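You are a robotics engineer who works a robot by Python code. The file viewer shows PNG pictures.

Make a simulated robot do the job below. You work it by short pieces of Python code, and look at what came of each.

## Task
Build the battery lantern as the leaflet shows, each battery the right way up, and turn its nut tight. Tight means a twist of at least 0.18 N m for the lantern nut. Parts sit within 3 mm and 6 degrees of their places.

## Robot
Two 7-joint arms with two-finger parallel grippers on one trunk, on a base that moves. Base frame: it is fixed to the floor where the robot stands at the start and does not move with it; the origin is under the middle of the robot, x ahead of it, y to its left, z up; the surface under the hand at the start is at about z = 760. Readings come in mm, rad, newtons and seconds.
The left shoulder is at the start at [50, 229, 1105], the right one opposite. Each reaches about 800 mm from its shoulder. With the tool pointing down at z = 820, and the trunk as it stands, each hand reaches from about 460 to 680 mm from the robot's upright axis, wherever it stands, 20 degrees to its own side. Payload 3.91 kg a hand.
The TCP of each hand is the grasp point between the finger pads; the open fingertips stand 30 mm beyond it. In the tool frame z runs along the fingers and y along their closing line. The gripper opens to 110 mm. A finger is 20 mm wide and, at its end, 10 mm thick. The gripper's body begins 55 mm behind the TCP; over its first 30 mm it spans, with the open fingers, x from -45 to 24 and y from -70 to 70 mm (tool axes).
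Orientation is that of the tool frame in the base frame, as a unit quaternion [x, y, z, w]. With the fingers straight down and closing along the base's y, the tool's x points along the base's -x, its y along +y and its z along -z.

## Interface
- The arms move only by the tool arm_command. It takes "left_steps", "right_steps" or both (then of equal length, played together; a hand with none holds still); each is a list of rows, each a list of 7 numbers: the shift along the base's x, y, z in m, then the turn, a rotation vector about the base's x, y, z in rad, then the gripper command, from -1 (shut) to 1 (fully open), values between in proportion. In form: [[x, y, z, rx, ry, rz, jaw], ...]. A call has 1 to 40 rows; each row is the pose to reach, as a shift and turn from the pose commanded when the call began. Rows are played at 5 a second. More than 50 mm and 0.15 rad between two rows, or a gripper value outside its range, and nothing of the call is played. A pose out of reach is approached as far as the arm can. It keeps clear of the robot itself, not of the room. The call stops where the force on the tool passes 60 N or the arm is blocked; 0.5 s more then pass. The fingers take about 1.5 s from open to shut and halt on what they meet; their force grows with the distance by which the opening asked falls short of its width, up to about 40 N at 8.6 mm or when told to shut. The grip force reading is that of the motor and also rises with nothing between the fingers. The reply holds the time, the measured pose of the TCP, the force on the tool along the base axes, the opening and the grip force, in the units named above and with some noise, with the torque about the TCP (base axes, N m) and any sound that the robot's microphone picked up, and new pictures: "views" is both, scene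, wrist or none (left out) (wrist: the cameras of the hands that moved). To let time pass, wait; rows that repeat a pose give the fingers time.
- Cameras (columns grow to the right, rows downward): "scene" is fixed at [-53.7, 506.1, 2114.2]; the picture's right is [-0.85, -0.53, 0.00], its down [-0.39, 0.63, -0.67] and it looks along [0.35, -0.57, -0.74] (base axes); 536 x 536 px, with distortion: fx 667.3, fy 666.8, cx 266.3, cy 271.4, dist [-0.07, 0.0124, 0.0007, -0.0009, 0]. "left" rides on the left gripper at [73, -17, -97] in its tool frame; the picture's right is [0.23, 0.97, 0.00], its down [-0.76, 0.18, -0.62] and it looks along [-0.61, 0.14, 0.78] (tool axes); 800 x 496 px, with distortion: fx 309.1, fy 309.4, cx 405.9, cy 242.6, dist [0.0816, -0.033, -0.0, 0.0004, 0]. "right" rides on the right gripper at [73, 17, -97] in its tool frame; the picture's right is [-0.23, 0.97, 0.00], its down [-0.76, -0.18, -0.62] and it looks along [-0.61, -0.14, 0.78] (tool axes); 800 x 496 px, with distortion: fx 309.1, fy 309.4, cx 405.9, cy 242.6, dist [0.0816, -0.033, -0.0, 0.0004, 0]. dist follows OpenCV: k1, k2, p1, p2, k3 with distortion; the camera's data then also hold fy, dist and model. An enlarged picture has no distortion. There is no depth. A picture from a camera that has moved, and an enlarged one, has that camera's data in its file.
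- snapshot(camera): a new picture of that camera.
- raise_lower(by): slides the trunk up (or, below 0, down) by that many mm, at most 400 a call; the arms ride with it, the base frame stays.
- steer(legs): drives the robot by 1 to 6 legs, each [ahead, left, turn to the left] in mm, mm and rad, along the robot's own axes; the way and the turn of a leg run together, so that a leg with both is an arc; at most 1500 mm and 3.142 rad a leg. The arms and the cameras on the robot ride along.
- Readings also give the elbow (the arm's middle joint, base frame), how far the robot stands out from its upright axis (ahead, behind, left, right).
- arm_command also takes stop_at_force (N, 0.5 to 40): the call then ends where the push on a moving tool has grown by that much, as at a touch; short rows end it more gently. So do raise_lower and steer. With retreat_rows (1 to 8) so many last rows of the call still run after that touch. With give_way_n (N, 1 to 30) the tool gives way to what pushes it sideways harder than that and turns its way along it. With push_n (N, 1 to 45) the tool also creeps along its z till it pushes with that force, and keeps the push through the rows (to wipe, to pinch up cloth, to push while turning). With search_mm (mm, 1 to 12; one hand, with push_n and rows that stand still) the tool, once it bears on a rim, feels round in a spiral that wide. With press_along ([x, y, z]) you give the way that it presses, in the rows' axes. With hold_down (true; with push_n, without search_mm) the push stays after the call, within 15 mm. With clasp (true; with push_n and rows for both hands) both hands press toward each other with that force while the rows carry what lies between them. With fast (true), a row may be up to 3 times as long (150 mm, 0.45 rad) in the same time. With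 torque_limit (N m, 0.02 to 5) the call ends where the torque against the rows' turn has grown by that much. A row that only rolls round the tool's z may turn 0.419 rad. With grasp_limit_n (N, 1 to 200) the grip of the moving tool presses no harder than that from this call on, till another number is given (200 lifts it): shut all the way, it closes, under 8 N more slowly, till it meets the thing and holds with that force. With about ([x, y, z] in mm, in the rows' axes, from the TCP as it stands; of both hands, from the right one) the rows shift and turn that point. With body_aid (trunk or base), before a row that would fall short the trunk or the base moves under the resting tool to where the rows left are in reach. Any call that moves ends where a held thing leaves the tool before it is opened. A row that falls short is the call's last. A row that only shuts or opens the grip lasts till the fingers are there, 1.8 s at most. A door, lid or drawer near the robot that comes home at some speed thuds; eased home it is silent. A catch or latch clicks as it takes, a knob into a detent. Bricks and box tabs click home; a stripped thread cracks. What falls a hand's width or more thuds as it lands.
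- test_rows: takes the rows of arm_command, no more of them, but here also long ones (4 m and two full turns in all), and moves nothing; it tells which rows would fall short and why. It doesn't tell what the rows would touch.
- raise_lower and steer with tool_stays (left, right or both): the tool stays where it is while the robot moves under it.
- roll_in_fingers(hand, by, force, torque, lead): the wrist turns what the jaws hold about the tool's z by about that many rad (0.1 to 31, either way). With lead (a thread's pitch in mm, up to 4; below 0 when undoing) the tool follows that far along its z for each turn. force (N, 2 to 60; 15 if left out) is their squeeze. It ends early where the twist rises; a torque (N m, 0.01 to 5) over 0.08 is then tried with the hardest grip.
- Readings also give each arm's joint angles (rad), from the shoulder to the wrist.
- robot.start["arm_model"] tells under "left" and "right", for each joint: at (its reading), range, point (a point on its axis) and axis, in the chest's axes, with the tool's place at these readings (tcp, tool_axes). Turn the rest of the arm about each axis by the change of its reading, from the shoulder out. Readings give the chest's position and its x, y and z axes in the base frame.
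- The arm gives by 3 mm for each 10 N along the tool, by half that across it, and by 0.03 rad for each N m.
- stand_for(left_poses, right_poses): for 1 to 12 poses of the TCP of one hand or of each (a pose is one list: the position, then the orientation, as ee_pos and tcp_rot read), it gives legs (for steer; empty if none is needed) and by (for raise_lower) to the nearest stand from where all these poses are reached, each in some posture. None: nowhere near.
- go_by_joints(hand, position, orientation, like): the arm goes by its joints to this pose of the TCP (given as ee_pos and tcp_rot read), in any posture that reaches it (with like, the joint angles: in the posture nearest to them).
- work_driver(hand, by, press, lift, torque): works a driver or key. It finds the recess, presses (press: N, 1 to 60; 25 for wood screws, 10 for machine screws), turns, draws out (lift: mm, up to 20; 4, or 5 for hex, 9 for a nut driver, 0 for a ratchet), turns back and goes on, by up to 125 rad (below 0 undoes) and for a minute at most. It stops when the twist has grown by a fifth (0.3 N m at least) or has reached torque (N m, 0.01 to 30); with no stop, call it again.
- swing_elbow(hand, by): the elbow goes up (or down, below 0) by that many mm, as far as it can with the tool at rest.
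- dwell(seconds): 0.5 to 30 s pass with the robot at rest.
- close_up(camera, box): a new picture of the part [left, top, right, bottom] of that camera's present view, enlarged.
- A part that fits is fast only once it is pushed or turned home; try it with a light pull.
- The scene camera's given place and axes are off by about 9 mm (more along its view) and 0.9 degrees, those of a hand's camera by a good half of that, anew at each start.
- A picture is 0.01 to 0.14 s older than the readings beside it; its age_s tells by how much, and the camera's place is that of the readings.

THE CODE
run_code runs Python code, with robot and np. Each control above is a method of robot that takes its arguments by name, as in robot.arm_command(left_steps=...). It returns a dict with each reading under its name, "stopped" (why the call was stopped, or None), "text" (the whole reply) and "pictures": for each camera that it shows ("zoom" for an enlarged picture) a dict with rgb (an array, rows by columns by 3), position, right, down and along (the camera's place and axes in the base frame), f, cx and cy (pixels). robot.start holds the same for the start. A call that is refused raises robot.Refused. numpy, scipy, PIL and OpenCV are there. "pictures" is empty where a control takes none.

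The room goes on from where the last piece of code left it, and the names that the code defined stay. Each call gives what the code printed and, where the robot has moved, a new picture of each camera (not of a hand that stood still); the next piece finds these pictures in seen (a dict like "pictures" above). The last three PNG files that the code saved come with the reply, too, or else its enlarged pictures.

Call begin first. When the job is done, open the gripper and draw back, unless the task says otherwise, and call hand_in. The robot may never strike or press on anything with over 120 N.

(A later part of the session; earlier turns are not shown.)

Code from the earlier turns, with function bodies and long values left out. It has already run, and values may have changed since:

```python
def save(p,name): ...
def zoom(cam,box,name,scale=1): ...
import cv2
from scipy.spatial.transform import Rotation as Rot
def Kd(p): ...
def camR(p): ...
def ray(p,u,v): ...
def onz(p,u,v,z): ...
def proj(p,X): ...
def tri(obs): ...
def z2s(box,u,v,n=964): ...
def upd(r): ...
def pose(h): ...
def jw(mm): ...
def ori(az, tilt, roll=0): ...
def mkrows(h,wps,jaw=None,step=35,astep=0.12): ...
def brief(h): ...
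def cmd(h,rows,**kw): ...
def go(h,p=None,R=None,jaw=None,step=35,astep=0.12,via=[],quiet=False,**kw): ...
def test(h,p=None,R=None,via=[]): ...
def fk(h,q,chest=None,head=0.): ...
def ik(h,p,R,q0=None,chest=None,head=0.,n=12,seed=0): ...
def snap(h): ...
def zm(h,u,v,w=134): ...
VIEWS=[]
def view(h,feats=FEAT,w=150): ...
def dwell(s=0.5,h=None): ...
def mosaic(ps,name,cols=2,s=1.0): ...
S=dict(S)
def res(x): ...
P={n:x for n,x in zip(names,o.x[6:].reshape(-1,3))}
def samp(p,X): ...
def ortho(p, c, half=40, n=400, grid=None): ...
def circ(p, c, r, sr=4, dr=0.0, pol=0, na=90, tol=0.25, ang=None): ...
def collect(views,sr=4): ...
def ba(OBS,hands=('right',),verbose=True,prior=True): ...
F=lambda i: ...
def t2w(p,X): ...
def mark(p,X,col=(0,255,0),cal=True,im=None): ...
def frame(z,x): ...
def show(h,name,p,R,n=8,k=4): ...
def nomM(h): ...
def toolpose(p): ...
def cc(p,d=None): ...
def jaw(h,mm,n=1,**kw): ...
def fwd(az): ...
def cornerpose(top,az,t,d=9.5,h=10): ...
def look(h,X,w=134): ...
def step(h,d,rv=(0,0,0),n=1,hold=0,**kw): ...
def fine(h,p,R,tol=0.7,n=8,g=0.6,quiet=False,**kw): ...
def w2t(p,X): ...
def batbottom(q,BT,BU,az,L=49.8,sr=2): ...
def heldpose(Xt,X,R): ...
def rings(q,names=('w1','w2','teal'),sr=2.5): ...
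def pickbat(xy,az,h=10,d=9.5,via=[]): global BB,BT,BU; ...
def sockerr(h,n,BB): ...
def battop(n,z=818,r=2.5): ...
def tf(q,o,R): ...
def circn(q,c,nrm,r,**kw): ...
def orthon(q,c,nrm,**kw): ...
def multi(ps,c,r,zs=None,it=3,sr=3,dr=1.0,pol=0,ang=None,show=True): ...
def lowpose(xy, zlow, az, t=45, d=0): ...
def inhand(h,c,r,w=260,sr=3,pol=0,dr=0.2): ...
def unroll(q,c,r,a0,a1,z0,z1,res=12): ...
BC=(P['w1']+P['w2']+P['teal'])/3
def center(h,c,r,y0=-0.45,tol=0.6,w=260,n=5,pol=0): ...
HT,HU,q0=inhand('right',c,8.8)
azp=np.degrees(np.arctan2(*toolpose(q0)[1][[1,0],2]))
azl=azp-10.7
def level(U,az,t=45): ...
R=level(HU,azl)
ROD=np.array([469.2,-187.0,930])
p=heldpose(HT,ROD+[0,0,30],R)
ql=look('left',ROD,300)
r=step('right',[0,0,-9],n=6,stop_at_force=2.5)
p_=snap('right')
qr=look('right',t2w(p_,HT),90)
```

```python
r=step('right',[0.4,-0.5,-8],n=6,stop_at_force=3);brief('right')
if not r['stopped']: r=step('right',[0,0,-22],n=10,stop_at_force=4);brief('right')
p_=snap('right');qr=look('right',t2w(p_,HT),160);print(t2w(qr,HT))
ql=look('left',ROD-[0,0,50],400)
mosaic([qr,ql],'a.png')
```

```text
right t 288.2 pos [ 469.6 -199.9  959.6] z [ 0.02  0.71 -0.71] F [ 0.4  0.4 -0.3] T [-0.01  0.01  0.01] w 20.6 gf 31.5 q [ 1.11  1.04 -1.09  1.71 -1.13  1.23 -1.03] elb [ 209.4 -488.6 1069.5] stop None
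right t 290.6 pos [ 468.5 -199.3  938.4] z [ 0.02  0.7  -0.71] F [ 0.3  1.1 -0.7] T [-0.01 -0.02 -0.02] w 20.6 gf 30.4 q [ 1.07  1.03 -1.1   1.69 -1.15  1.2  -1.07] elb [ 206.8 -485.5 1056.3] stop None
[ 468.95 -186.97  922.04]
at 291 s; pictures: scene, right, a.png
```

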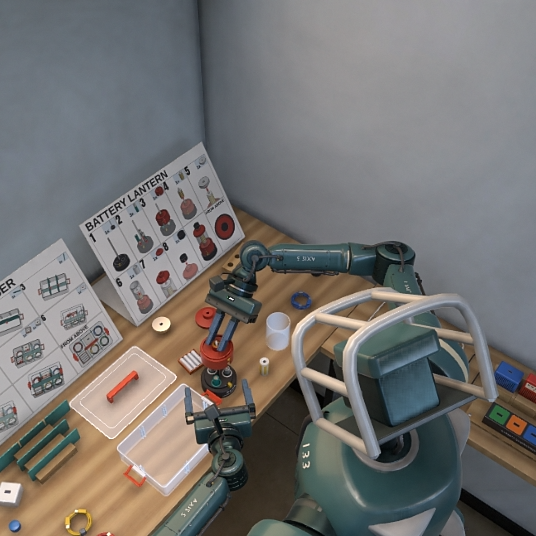

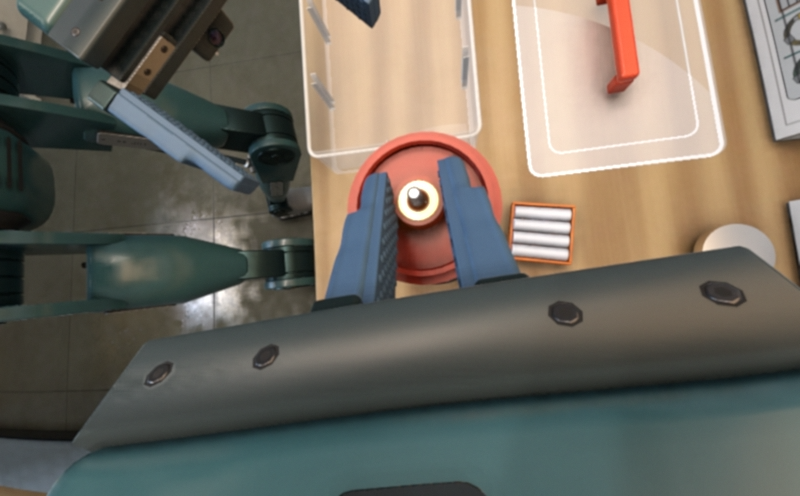

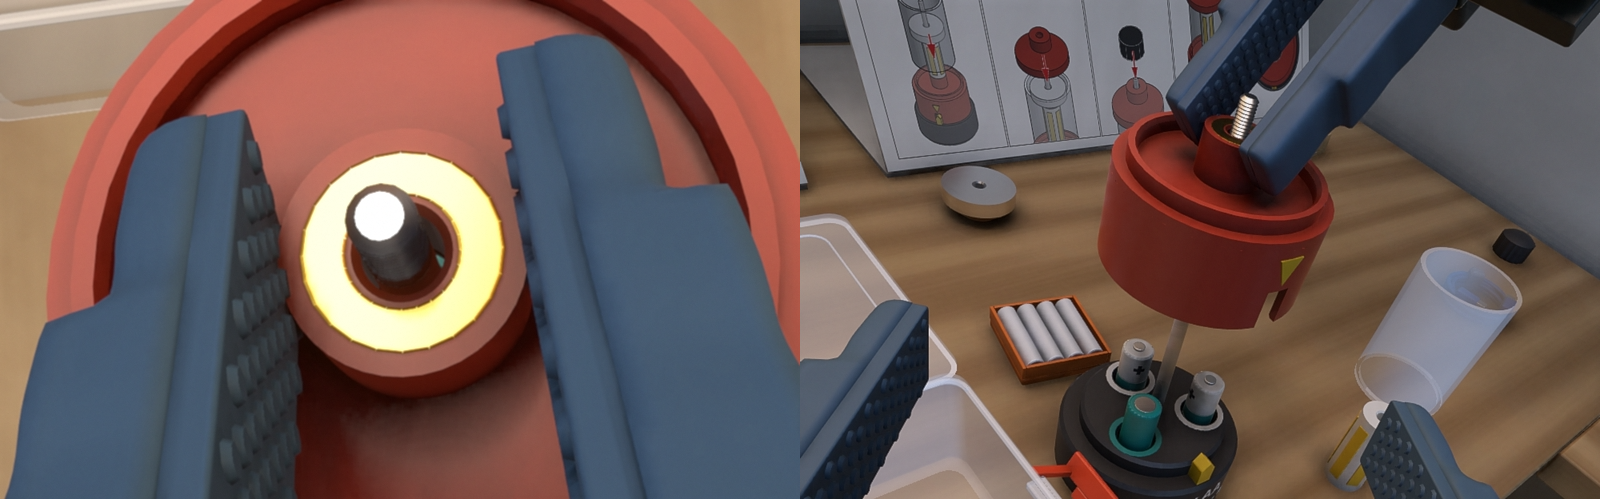

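```python
p=heldpose(HT,[*ROD[:2],852],R)
r=go('right',p,R,step=5,stop_at_force=4)
p_=snap('right');print(t2w(p_,HT))
ql=look('left',[440,-181,808],130)
qs=zm('scene',*proj(S,[460,-172,810])[0],90)
mosaic([ql,qs,unroll(cc(ql),BC,37,140,200,790,840,res=10),unroll(cc(ql),BC,40,140,200,780,830,res=10)],'a.png')
```

```text
>> right joints allow a turn about the tool's z of: [4.363, -1.745]
right t 294.0 pos [ 470.8 -201.5  867. ] z [ 0.01  0.71 -0.7 ] F [-1.7 -0.3 -0.1] T [0.   0.04 0.  ] w 20.6 gf 31.1 q [ 0.94  0.99 -1.13  1.61 -1.18  1.11 -1.21] elb [ 204.7 -477.5 1031. ] stop None
[ 470.62 -187.76  850.78]
at 294 s; pictures: scene, right, a.png
```

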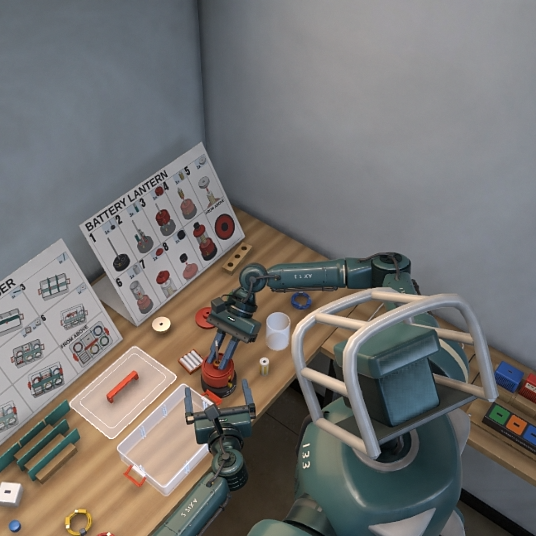

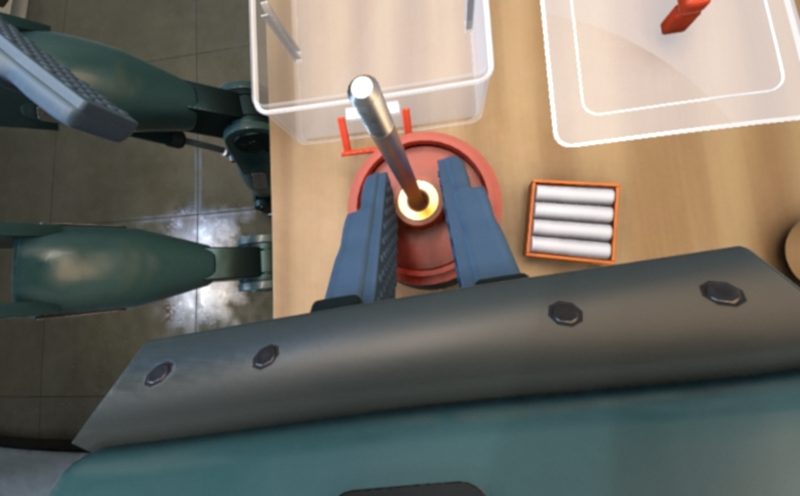

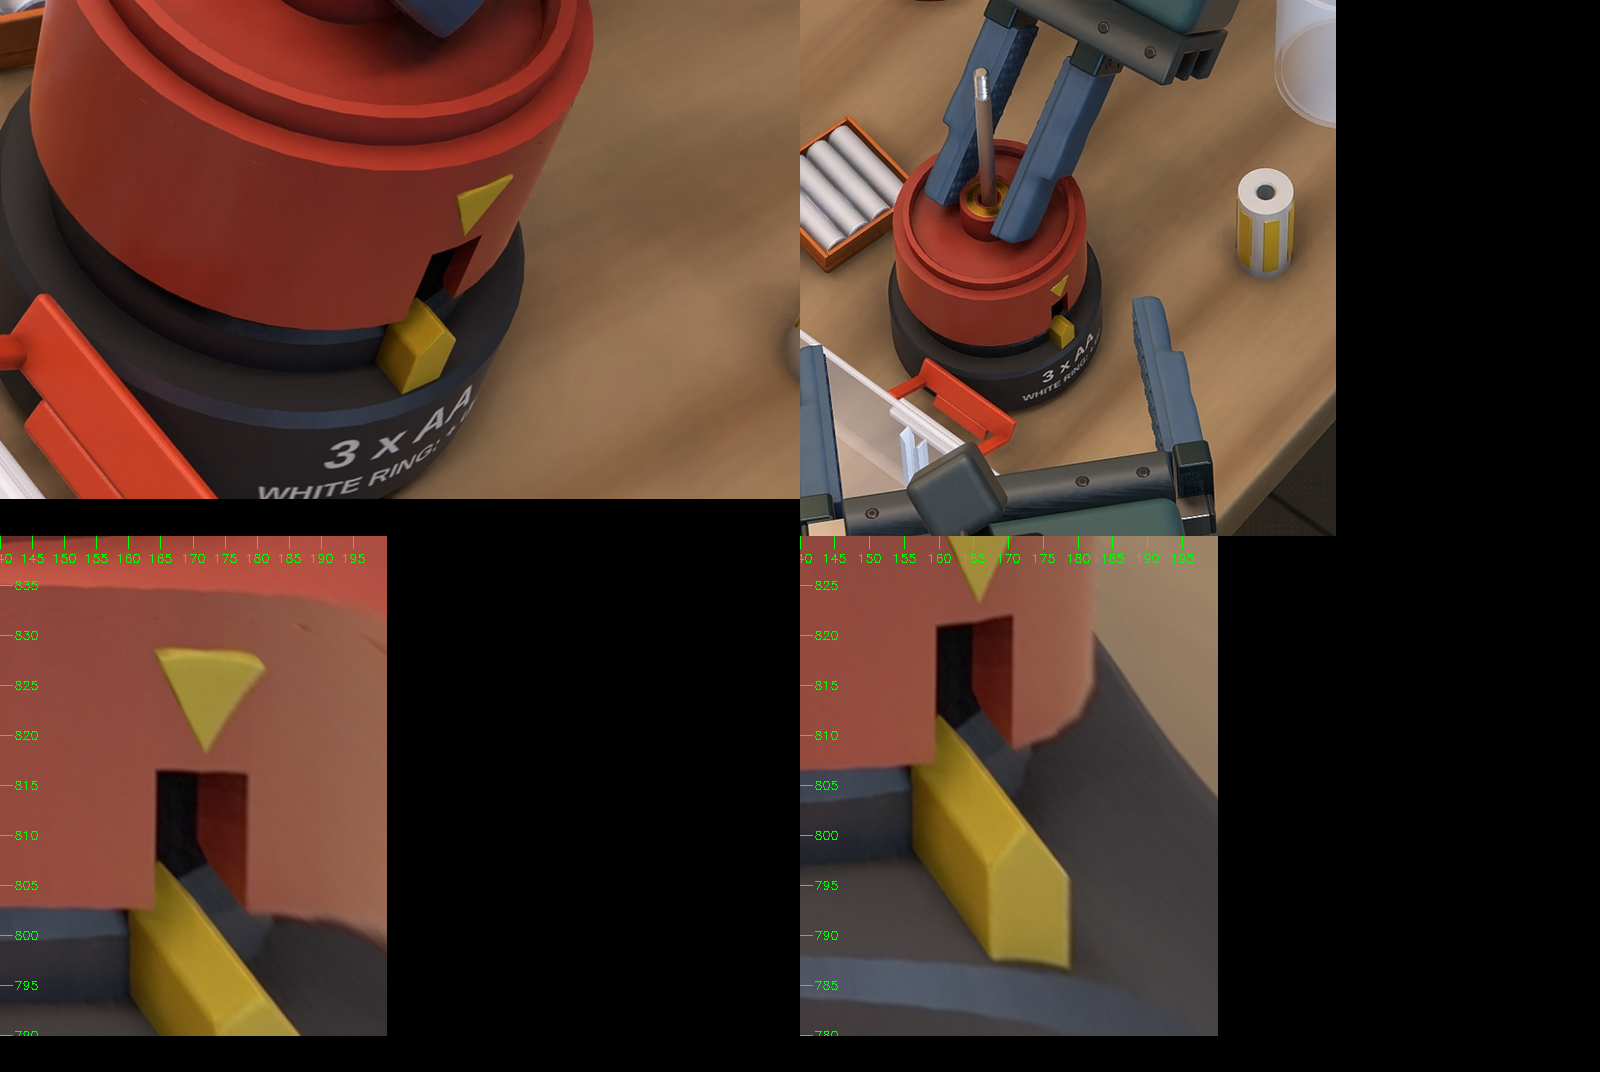

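```python
r=step('right',[-0.8,0.4,-20],n=14,stop_at_force=5);brief('right');dwell(0.5,'right')
p_=snap('right');print(t2w(p_,HT))
ql=look('left',[440,-181,800],130)
qs=zm('scene',*proj(S,[460,-172,810])[0],90)
mosaic([ql,qs],'a.png')
```

```text
right t 297.1 pos [ 469.9 -200.5  853.6] z [ 0.01  0.71 -0.7 ] F [-0.8 -0.2 -0.1] T [0.02 0.04 0.05] w 20.6 gf 31.0 q [ 0.92  0.98 -1.13  1.59 -1.18  1.09 -1.24] elb [ 206.9 -477.7 1027.6] stop stopped in row 13 (right hand): the force on the tool changed by as much as was asked; the commanded pose now lies on the row's line, as far along as the tool got
right t 297.6 pos [ 469.1 -200.1  853.1] z [ 0.01  0.71 -0.7 ] F [ 0.4  0.4 -0.4] T [ 0.04 -0.02  0.02] w 20.6 gf 31.2 q [ 0.92  0.98 -1.13  1.59 -1.18  1.09 -1.24] elb [ 201.1 -476.6 1028.1] stop None
[ 469.47 -187.16  837.24]
at 298 s; pictures: scene, right, a.png
```

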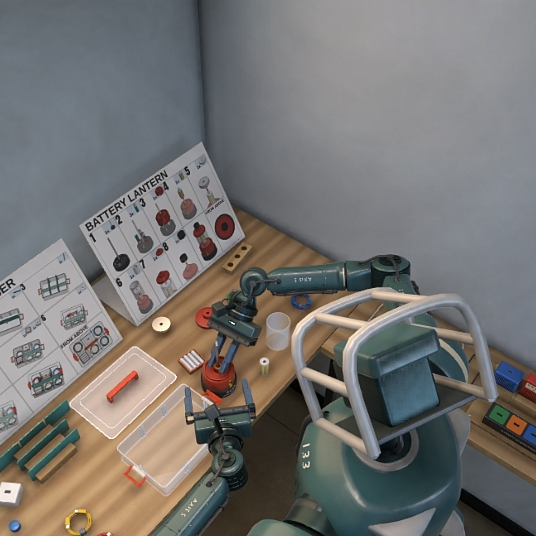

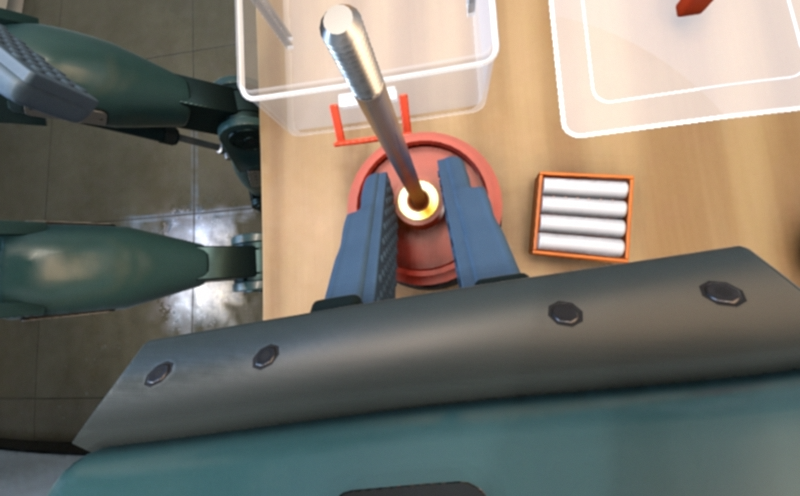

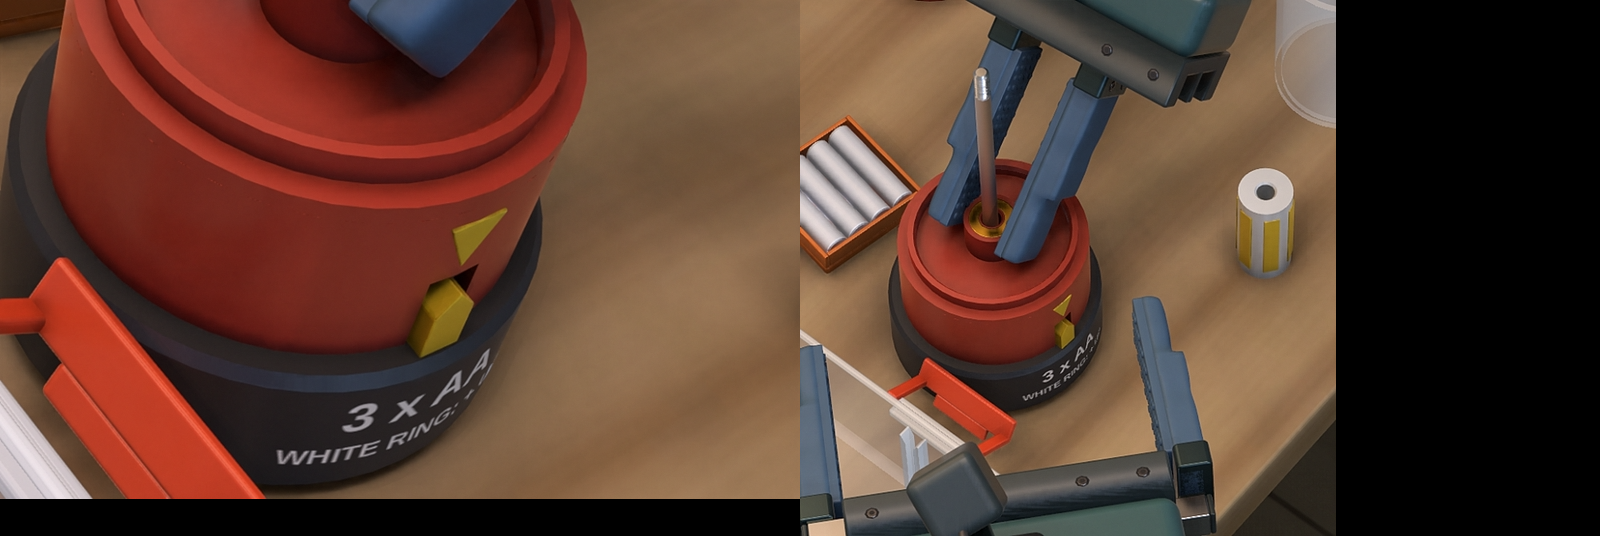

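```python
r=step('right',[0,0,-5],n=8,stop_at_force=10);brief('right');dwell(0.5,'right')
p_=snap('right');print(t2w(p_,HT))
ql0=look('left',[440,-181,800],130)
jaw('right',32);pos,_=pose('right')
go('right',pos+[0,0,12],R,step=6);go('right',pos-fwd(azl)*45+[0,0,55],R,step=15);dwell(0.5)
ql=look('left',[440,-181,800],130)
qr=look('right',[*ROD[:2],837],200);ql2=look('left',[*ROD[:2],837],134)
multi([cc(qr),cc(ql2)],[*ROD[:2],836],8.75,dr=0.2)
mosaic([ql0,ql,qr,ql2],'a.png')
```

```text
right t 299.3 pos [ 469.3 -200.3  852.9] z [ 0.01  0.71 -0.7 ] F [-1.2 -0.1  7.2] T [0.08 0.12 0.04] w 20.6 gf 31.2 q [ 0.92  0.98 -1.13  1.59 -1.18  1.09 -1.24] elb [ 203.3 -475.9 1028.8] stop None
right t 299.8 pos [ 469.3 -200.3  852.9] z [ 0.01  0.71 -0.7 ] F [-1.4 -0.1  6.9] T [0.04 0.17 0.01] w 20.6 gf 31.0 q [ 0.92  0.98 -1.13  1.59 -1.18  1.09 -1.24] elb [ 203.3 -475.9 1028.8] stop None
[ 469.16 -187.33  837.02]
  >> right joints allow a turn about the tool's z of: [4.363, -1.745]
right t 300.8 pos [ 469.2 -200.3  852.9] z [ 0.01  0.71 -0.7 ] F [ 0.6  0.3 -0.3] T [-0.01  0.   -0.01] w 31.8 gf 0.0 q [ 0.92  0.98 -1.13  1.59 -1.18  1.09 -1.24] elb [ 203.3 -475.9 1028.8] stop None
  >> right joints allow a turn about the tool's z of: [4.363, -1.745]
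right t 301.7 pos [ 470.4 -200.2  860. ] z [ 0.01  0.71 -0.71] F [ 0.2  0.3 -0.1] T [-0.03  0.02 -0.01] w 31.8 gf 0.0 q [ 0.93  0.98 -1.13  1.61 -1.19  1.1  -1.21] elb [ 205.1 -474.  1031.9] stop None
  >> right joints allow a turn about the tool's z of: [4.363, -1.745]
right t 303.1 pos [ 467.3 -245.3  909.1] z [ 0.01  0.71 -0.71] F [ 0.9  0.1 -0.2] T [-0.02  0.02  0.01] w 31.8 gf 0.2 q [ 0.98  1.09 -1.07  1.61 -1.1   1.23 -1.23] elb [ 187.5 -498.6 1051.2] stop None
[ 468.7  -187.82  835.73] 8.81 [0.47, 0.47] [8.76 8.85]
at 304 s; pictures: scene, right, a.png
```

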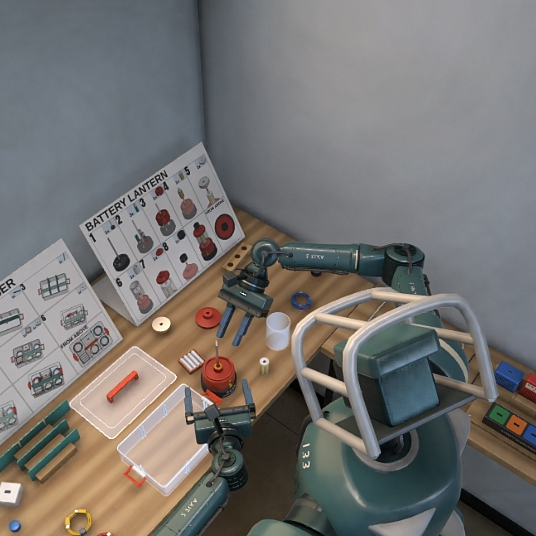

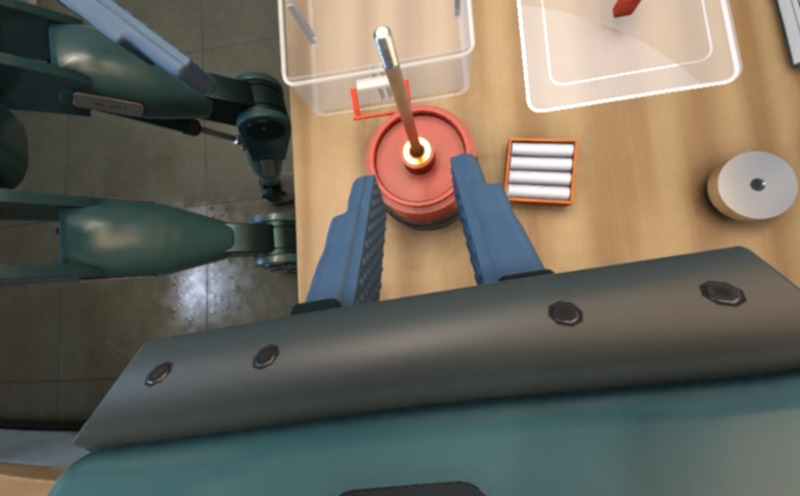

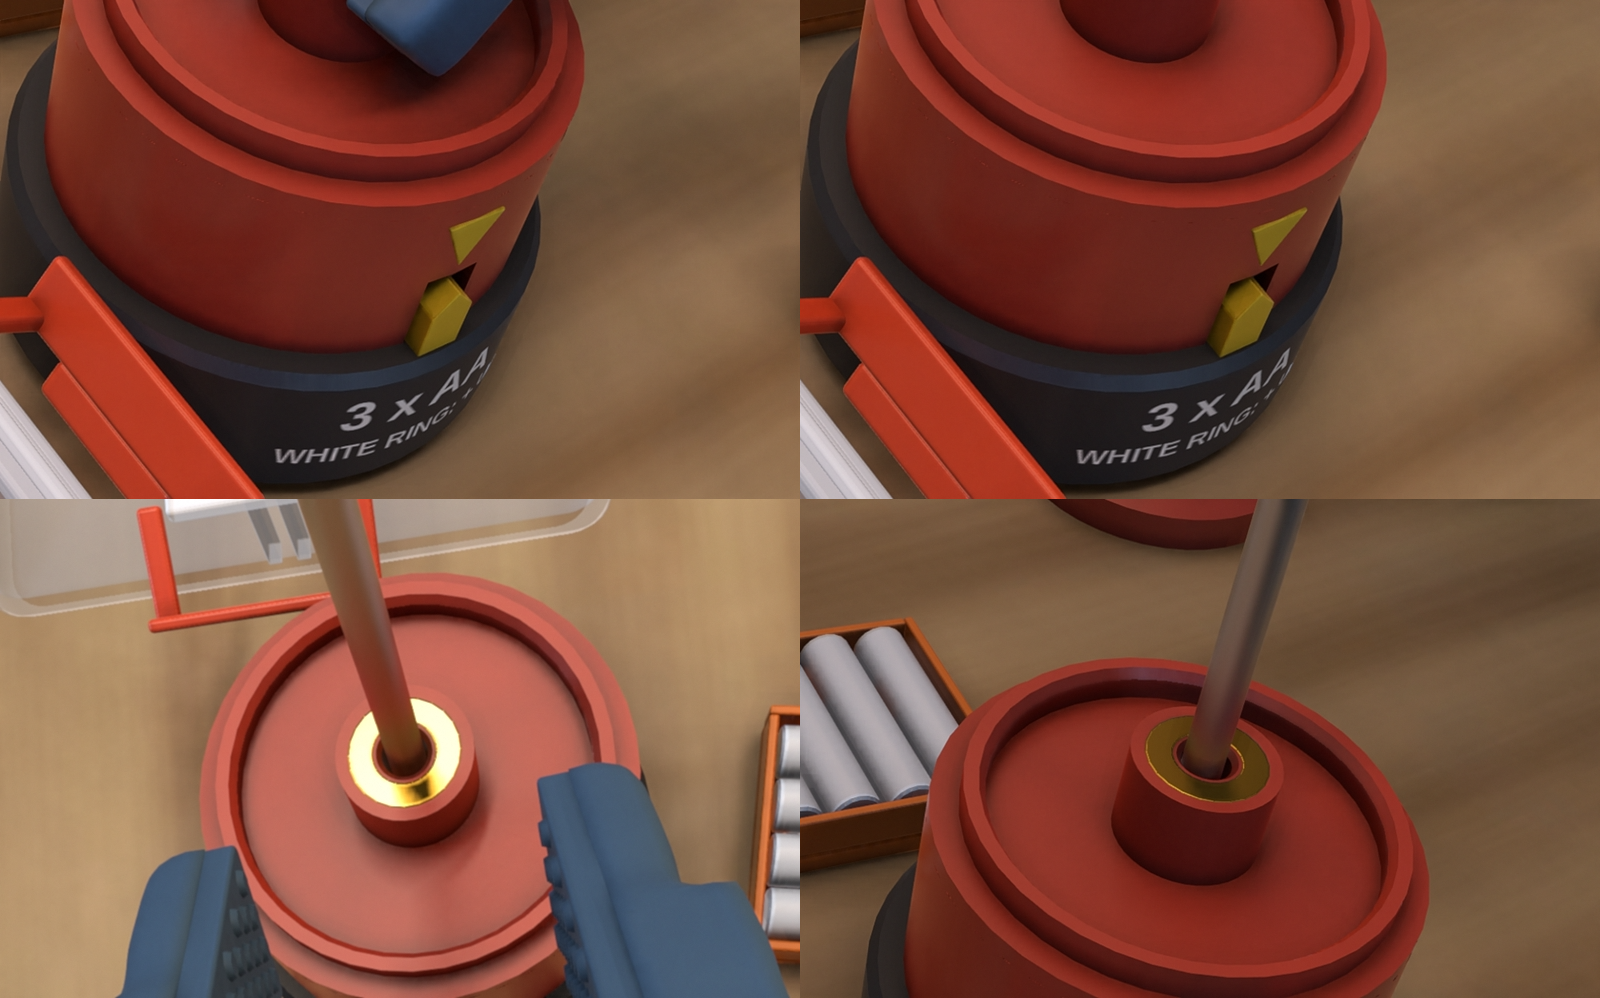

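```python
LED=P['led'].copy()
p,R=cornerpose(LED,20,45,d=11,h=13);print(p)
test('right',p,R,via=[([430,-280,915],ori(55,45,180)),(p+[0,0,50],R)])
a=zm('left',295,60,110);b=zm('left',345,55,110);c_=zm('left',425,45,110)
q=zm('scene',195,205,90)
mosaic([a,b,c_,q],'a.png')
```

```text
[ 380.6  -278.72  806.63]
every row is in reach
at 304 s; pictures: scene, a.png
```

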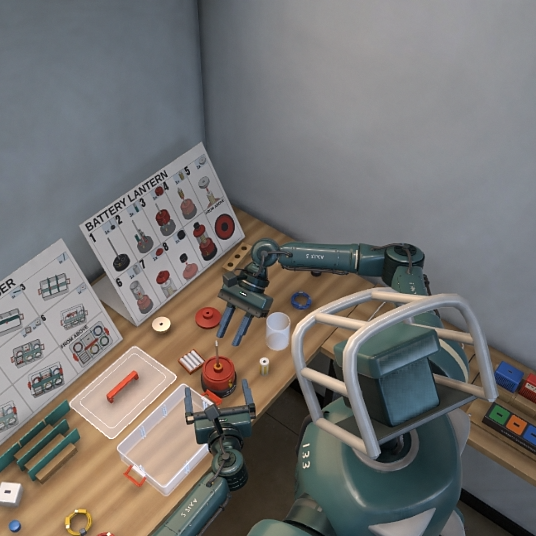

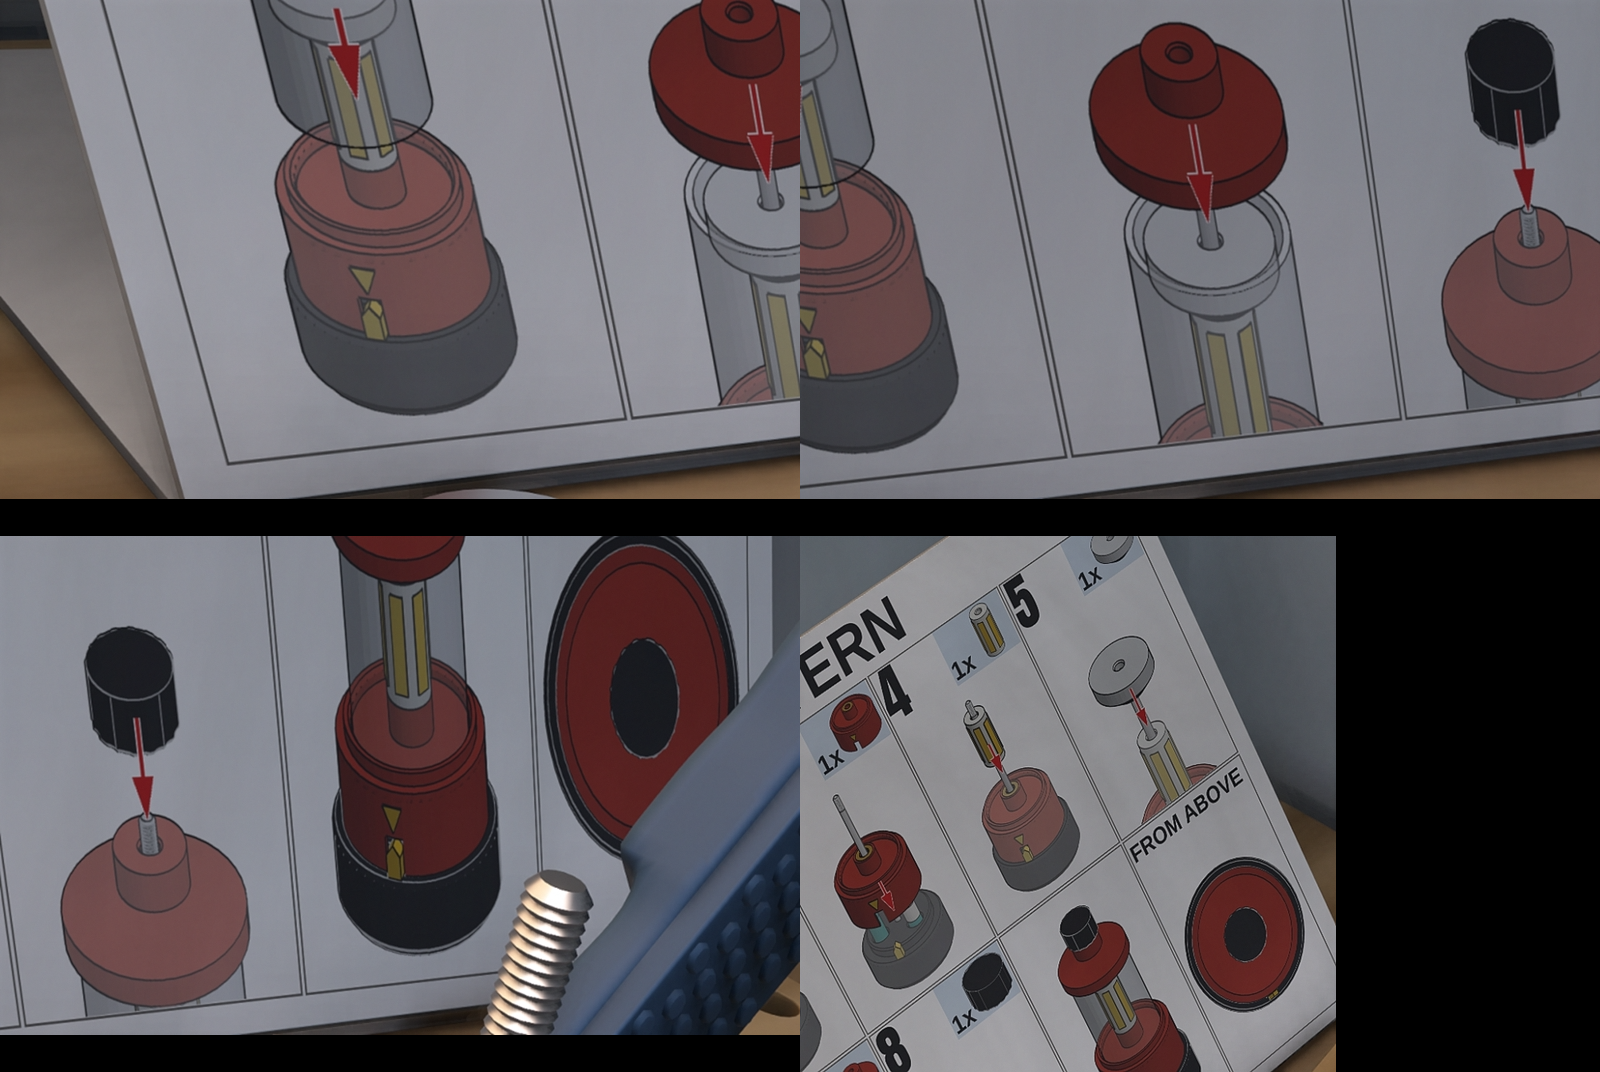

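```python
go('right',p+[0,0,40],R,via=[([430,-280,915],ori(55,45,180))],jaw=jw(34));fine('right',p+[0,0,40],R,tol=1.0,n=2)
q=look('right',LED-[0,0,10],200);c,r,s=circ(cc(q),LED,11,sr=3,dr=0.2,pol=1);print(c,r,s)
ims=[q]
for i,(a0,a1) in ((14,(20,160)),(18,(20,160)),(7,(-30,110))):
    k=cc(VIEWS[i]['led']);x,_,_=circ(k,LED,11,sr=2,pol=1);ims.append(unroll(k,x,11.3,a0,a1,758,808,res=10))
ims[1:]=[cv2.resize(i,None,fx=2.8,fy=1) for i in ims[1:]]
mosaic(ims,'a.png')
```

```text
>> right joints allow a turn about the tool's z of: [1.92, -4.014]
right t 306.2 pos [ 381.4 -277.9  845.7] z [ 0.67  0.24 -0.7 ] F [-0.2 -0.3  0.5] T [-0.02  0.04  0.  ] w 33.9 gf 0.1 q [ 0.57  1.49 -1.21  2.34 -2.85  0.63  1.09] elb [  81.6 -533.7 1104.5] stop None
fine right 1 [ 381.  -278.4  846.3] err [ 0.4   0.32 -0.33] [ 0.03 -0.11 -0.18] F [ 1.1  0.2 -0.4]
[ 397.24 -270.47  805.49] 11.076357347067232 0.9555555555555556
at 307 s; pictures: scene, right, a.png
```

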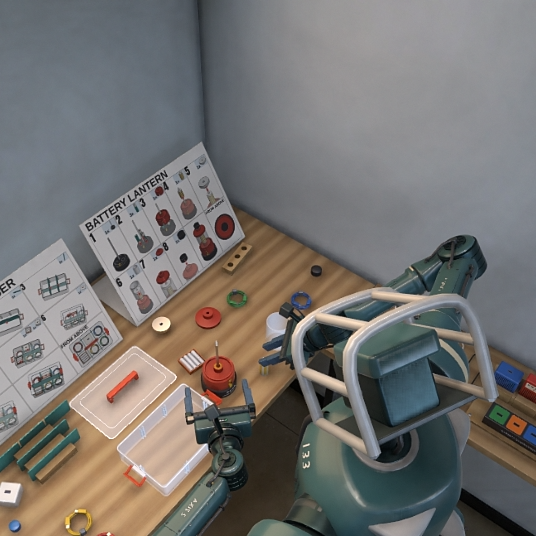

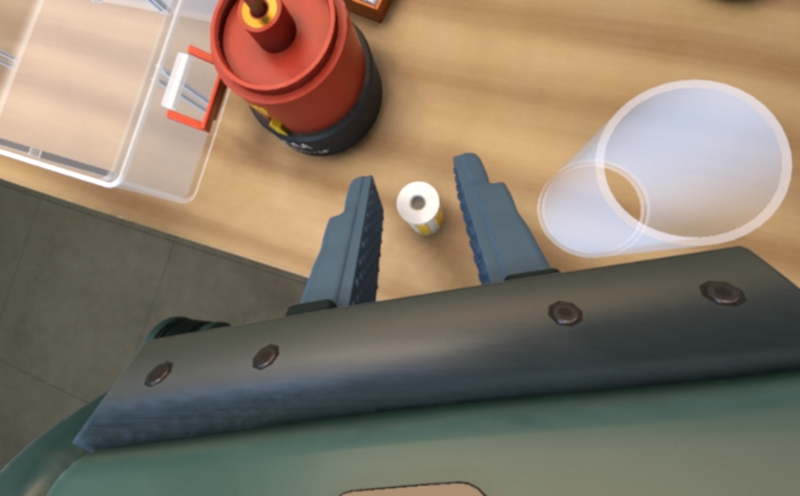

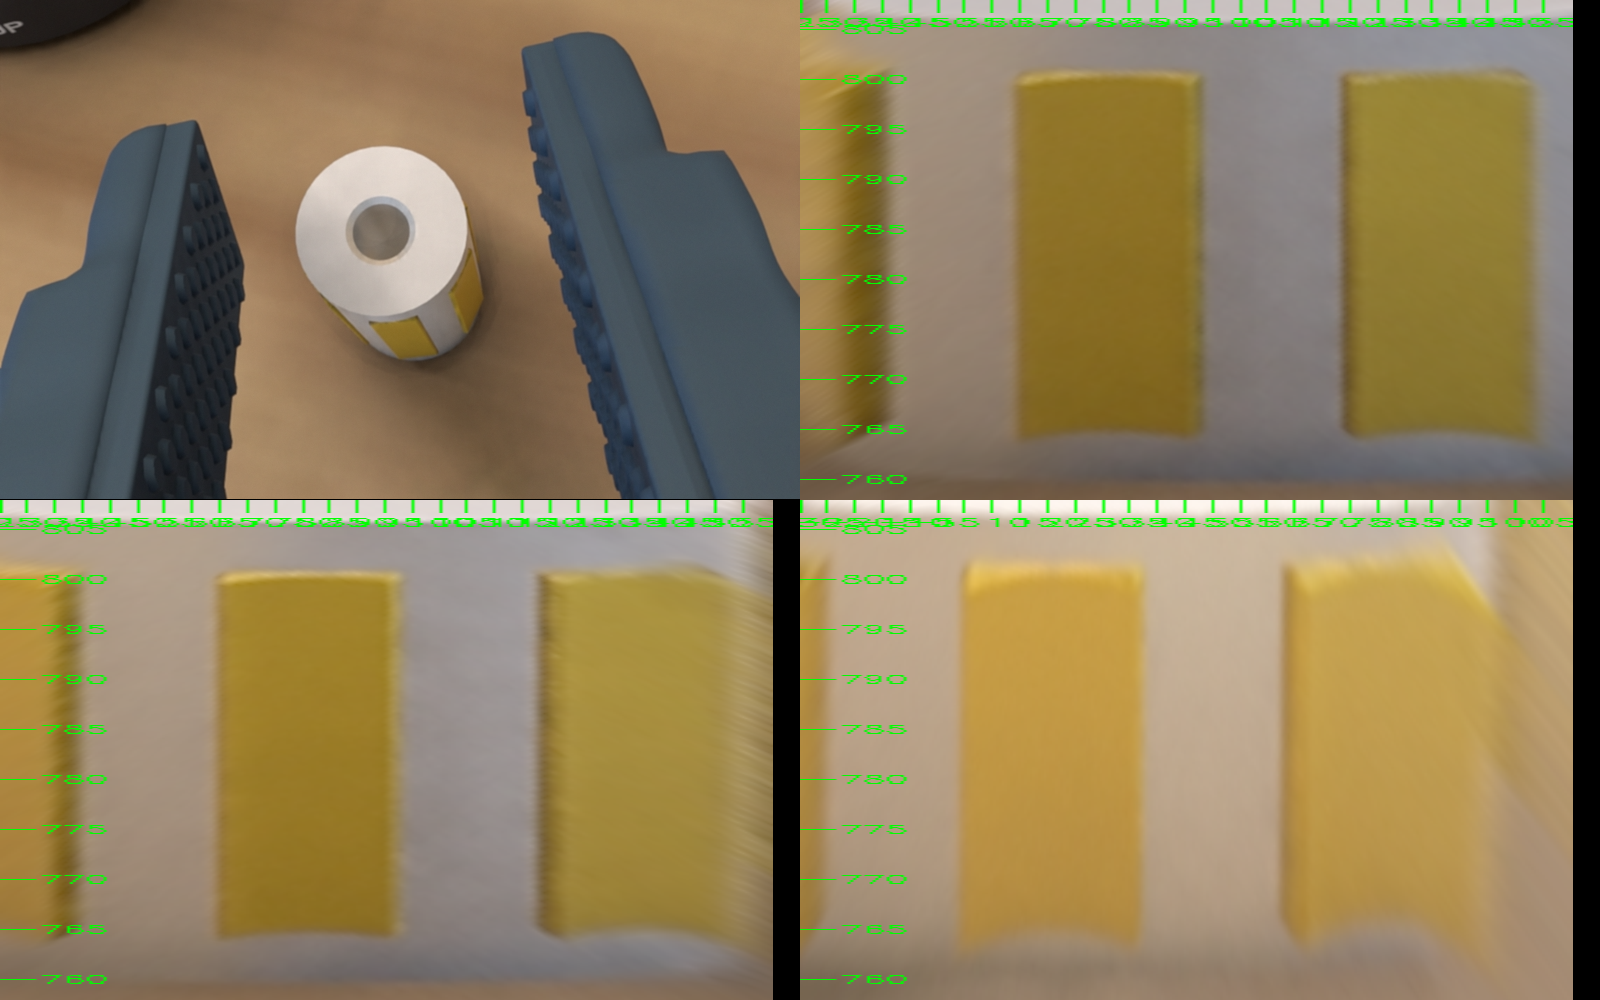

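```python
p,R=cornerpose(c,30,45,d=11,h=13)
test('right',p,R,via=[(p+[0,0,35],R)])
go('right',p+[0,0,35],R);fine('right',p+[0,0,35],R,tol=1.0,n=2)
q=look('right',LED-[0,0,10],200);c,r,s=circ(cc(q),LED,11,sr=4,dr=0.2,pol=1);print(c,r,s)
p,R=cornerpose(c,30,45,d=11,h=13)
r=go('right',p,R,step=7,stop_at_force=4);assert not r['stopped'];fine('right',p,R,n=3)
c,q=center('right',c,11,pol=1,w=200)
jaw('right',0,grasp_limit_n=20);dwell(0.5,'right')
HT,HU,q0=inhand('right',c,11,w=200,pol=1);azp=np.degrees(np.arctan2(*toolpose(q0)[1][[1,0],2]));print(azp)
r=step('right',[0,0,15],n=4,stop_at_force=8);step('right',[0,0,85],n=3);dwell(0.5,'right')
p_=snap('right');q=look('right',t2w(p_,HT-10*HU),200)
mosaic([ortho(cc(q0),t2w(q0,HT-44.5*HU),24,480,[11]),ortho(cc(q),t2w(q,HT-44.5*HU),24,480,[11]),ortho(cc(q),t2w(q,HT),24,480,[11,3.6])],'a.png',3)
```

```text
every row is in reach
  >> right joints allow a turn about the tool's z of: [2.269, -3.665]
right t 307.5 pos [ 382.5 -279.7  841. ] z [ 0.61  0.36 -0.71] F [-0.5 -1.   0.1] T [ 0.01 -0.03 -0.03] w 33.9 gf 0.1 q [ 0.6   1.52 -1.23  2.27 -2.6   0.43  0.75] elb [  75.  -537.8 1110.5] stop None
fine right 0 [ 382.5 -279.7  841. ] err [ 0.23 -0.59 -0.63] [ 0.12 -0.03  0.04] F [-0.5 -1.   0.1]
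[ 397.28 -271.29  805.49] 11.03435398140576 0.9666666666666667
  >> right joints allow a turn about the tool's z of: [2.269, -3.84]
right t 309.3 pos [ 382.2 -282.2  807.8] z [ 0.61  0.35 -0.71] F [-0.3 -0.5  0.2] T [ 0.02 -0.01  0.  ] w 33.9 gf 0.1 q [ 0.52  1.46 -1.24  2.2  -2.77  0.4   0.85] elb [  81.  -535.6 1092.2] stop None
fine right 2 [ 382.6 -279.6  805.9] err [ 0.29  0.33 -0.73] [-0.14 -0.21  0.14] F [ 0.3 -0.4  0.4]
  in tool [11.9   1.74 12.21] 11.08 1.0
  in tool [11.64 -0.41 11.99] 11.05 1.0
  >> right joints allow a turn about the tool's z of: [2.269, -3.84]
right t 312.6 pos [ 383.4 -280.8  806.3] z [ 0.61  0.36 -0.71] F [ 0.  -0.6  0. ] T [ 0.01  0.01 -0.02] w 20.2 gf 17.6 q [ 0.53  1.45 -1.24  2.19 -2.77  0.4   0.84] elb [  85.6 -532.9 1088.6] stop None
right t 313.1 pos [ 383.4 -280.8  806.3] z [ 0.61  0.36 -0.71] F [-0.2  0.3  0.1] T [0.03 0.   0.  ] w 20.2 gf 17.5 q [ 0.53  1.45 -1.24  2.19 -2.77  0.4   0.84] elb [  85.6 -532.9 1088.6] stop None
inhand [ 397.72 -272.17  805.49] 11.07 1.0 [11.76 -0.4  12.05] [ 0.71  0.   -0.71]
30.093499552661157
right t 315.9 pos [ 381.9 -279.7  906.3] z [ 0.61  0.36 -0.71] F [ 0.5 -0.7  0.6] T [-0.02  0.02  0.01] w 20.2 gf 17.8 q [ 0.68  1.63 -1.1   2.39 -2.28  0.52  0.57] elb [  57.2 -538.  1144.3] stop None
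at 316 s; pictures: scene, right, a.png
```

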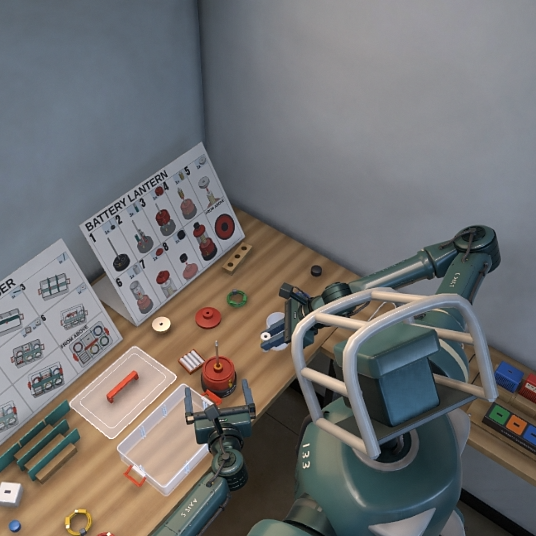

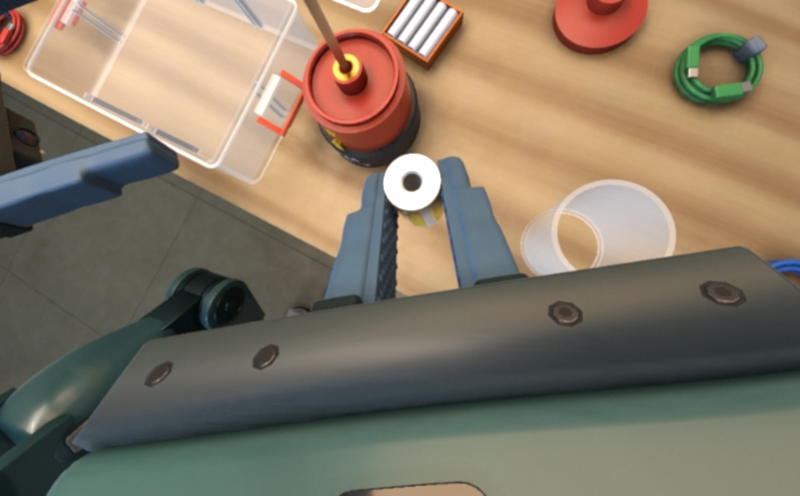

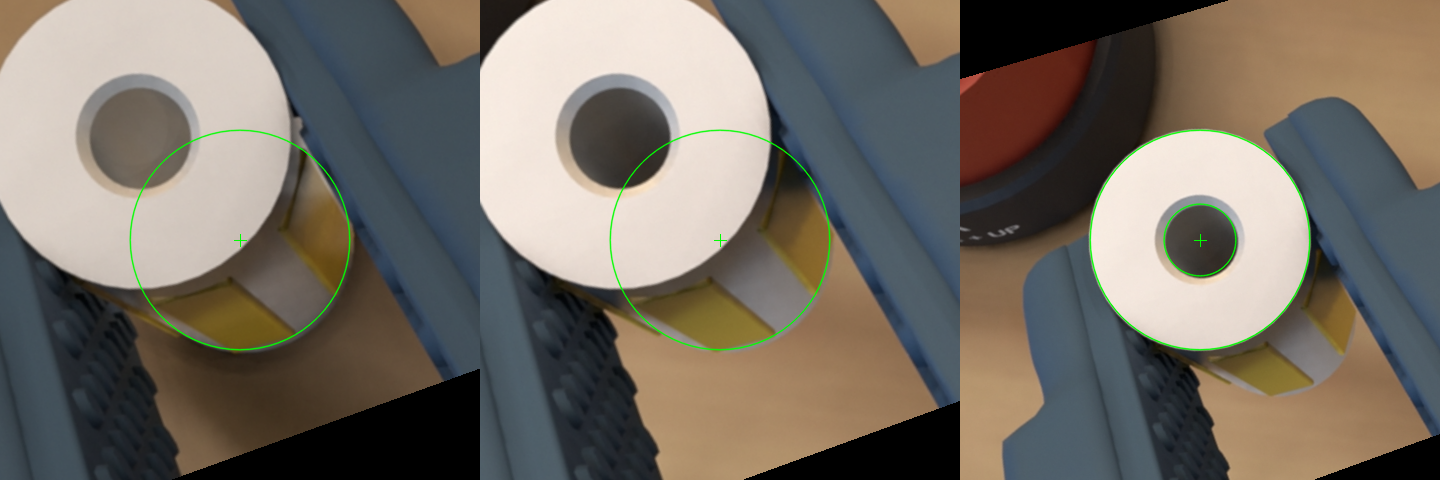

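```python
HB=HT-44.5*HU;azl=azp+34;R=level(HU,azl)
def rodtip(h='right',w=90,show=None):
    q=look(h,ROD,w);c,r,s=circ(cc(q),ROD,1.95,sr=3.5,dr=0.15);print('rod tip',h,c,round(r,2),round(s,2));return c,s,q
pa=heldpose(HB,ROD-fwd(azl)*40+[0,0,10],R)
test('right',heldpose(HB,[*ROD[:2],836],R),R,via=[([410,-275,985],ori(50,45,180)),(pa,R),(heldpose(HB,ROD+[0,0,10],R),R)])
go('right',pa,R,via=[([410,-275,985],ori(50,45,180))],step=25);dwell(0.5)
c,s,q=rodtip();mosaic([mark(q,[c]),ortho(cc(q),c,8,480,[1.95,3])],'a.png')
```

```text
every row is in reach
  >> right joints allow a turn about the tool's z of: [3.491, -2.443]
right t 317.7 pos [ 444.8 -237.6  987.2] z [ 0.31  0.63 -0.71] F [-0.1 -0.6  0.1] T [0.02 0.   0.03] w 20.2 gf 18.1 q [ 0.91  1.29 -0.88  2.01 -1.32  1.   -0.56] elb [ 138.9 -524.2 1088.5] stop None
rod tip right [ 469.06 -187.    931.5 ] 2.01 0.99
at 318 s; pictures: scene, right, a.png
```

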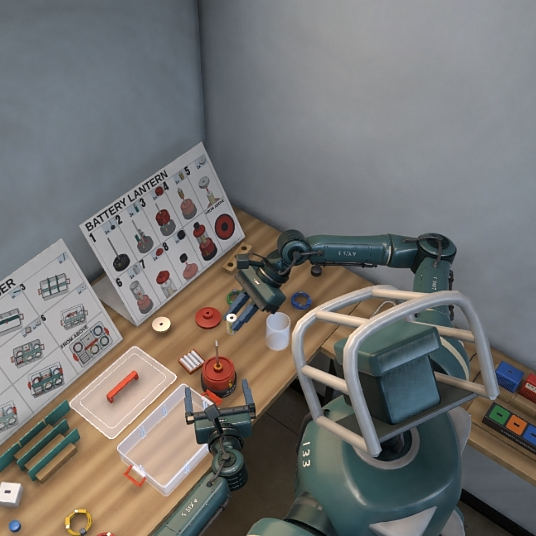

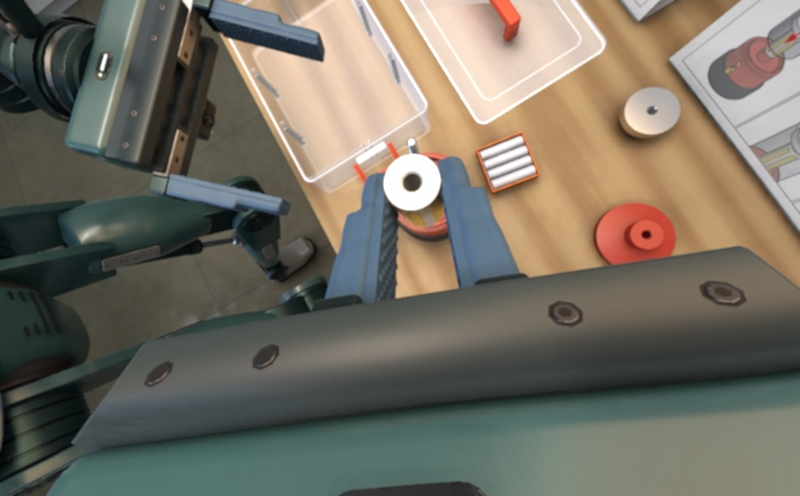

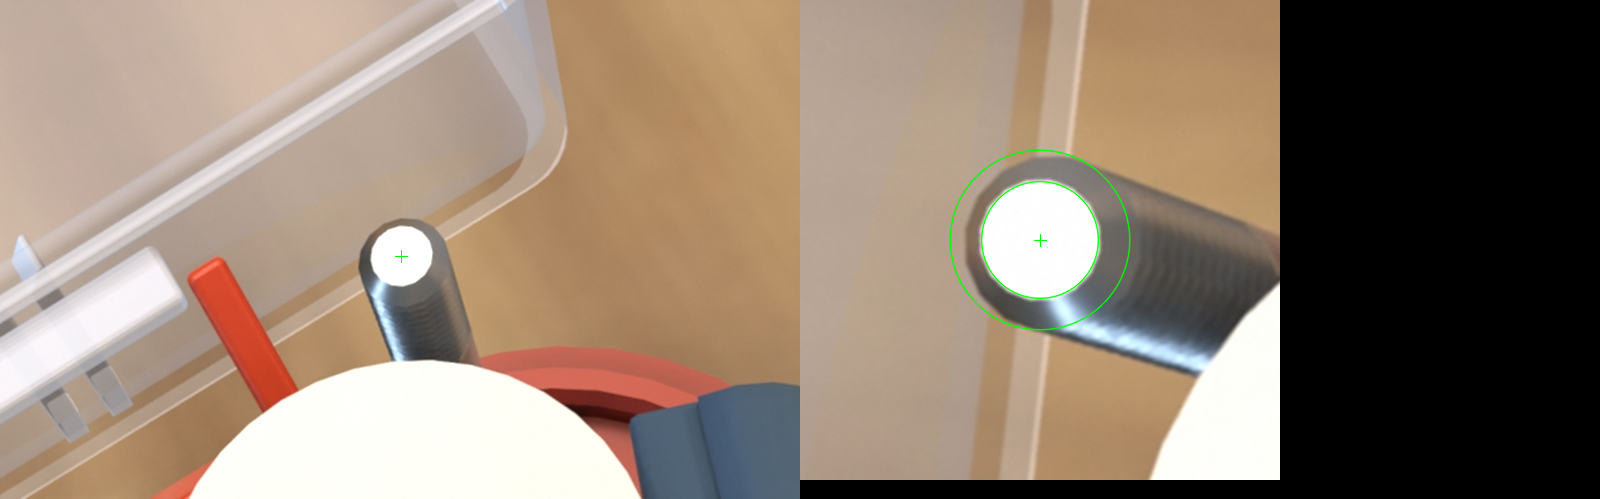

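```python
def place(h,Xt,X,tol=0.6,n=8,ztol=1.5,g=0.6):
    for k in range(n):
        p_=snap(h);e=np.array(X)-t2w(p_,Xt)
        if (np.linalg.norm(e[:2])<tol and abs(e[2])<ztol) or k==n-1: break
        r=step(h,e*g,hold=1,stop_at_force=4)
        if r['stopped']: print(r['stopped']);break
    print('place',k,'err',e);return p_
ROD[:2]=c[:2]
go('right',heldpose(HB,ROD+[0,0,9],R),R,step=12)
p_=place('right',HB,ROD+[0,0,4.5])
ql=look('left',ROD+[0,0,10],170)
mosaic([mark(ql,[ROD,t2w(p_,HB)]),unroll(cc(ql),t2w(p_,HB),11.3,70,200,930,970,res=12)],'a.png')
```

```text
>> right joints allow a turn about the tool's z of: [3.491, -2.443]
right t 319.3 pos [ 463.7 -204.   985.2] z [ 0.31  0.64 -0.71] F [-0.2 -0.3  0.6] T [-0.01  0.05  0.03] w 20.2 gf 17.9 q [ 0.95  1.16 -0.91  1.98 -1.43  1.02 -0.46] elb [ 168.8 -506.6 1071.3] stop None
place 3 err [-0.32  0.22  0.49]
at 321 s; pictures: scene, right, a.png
```

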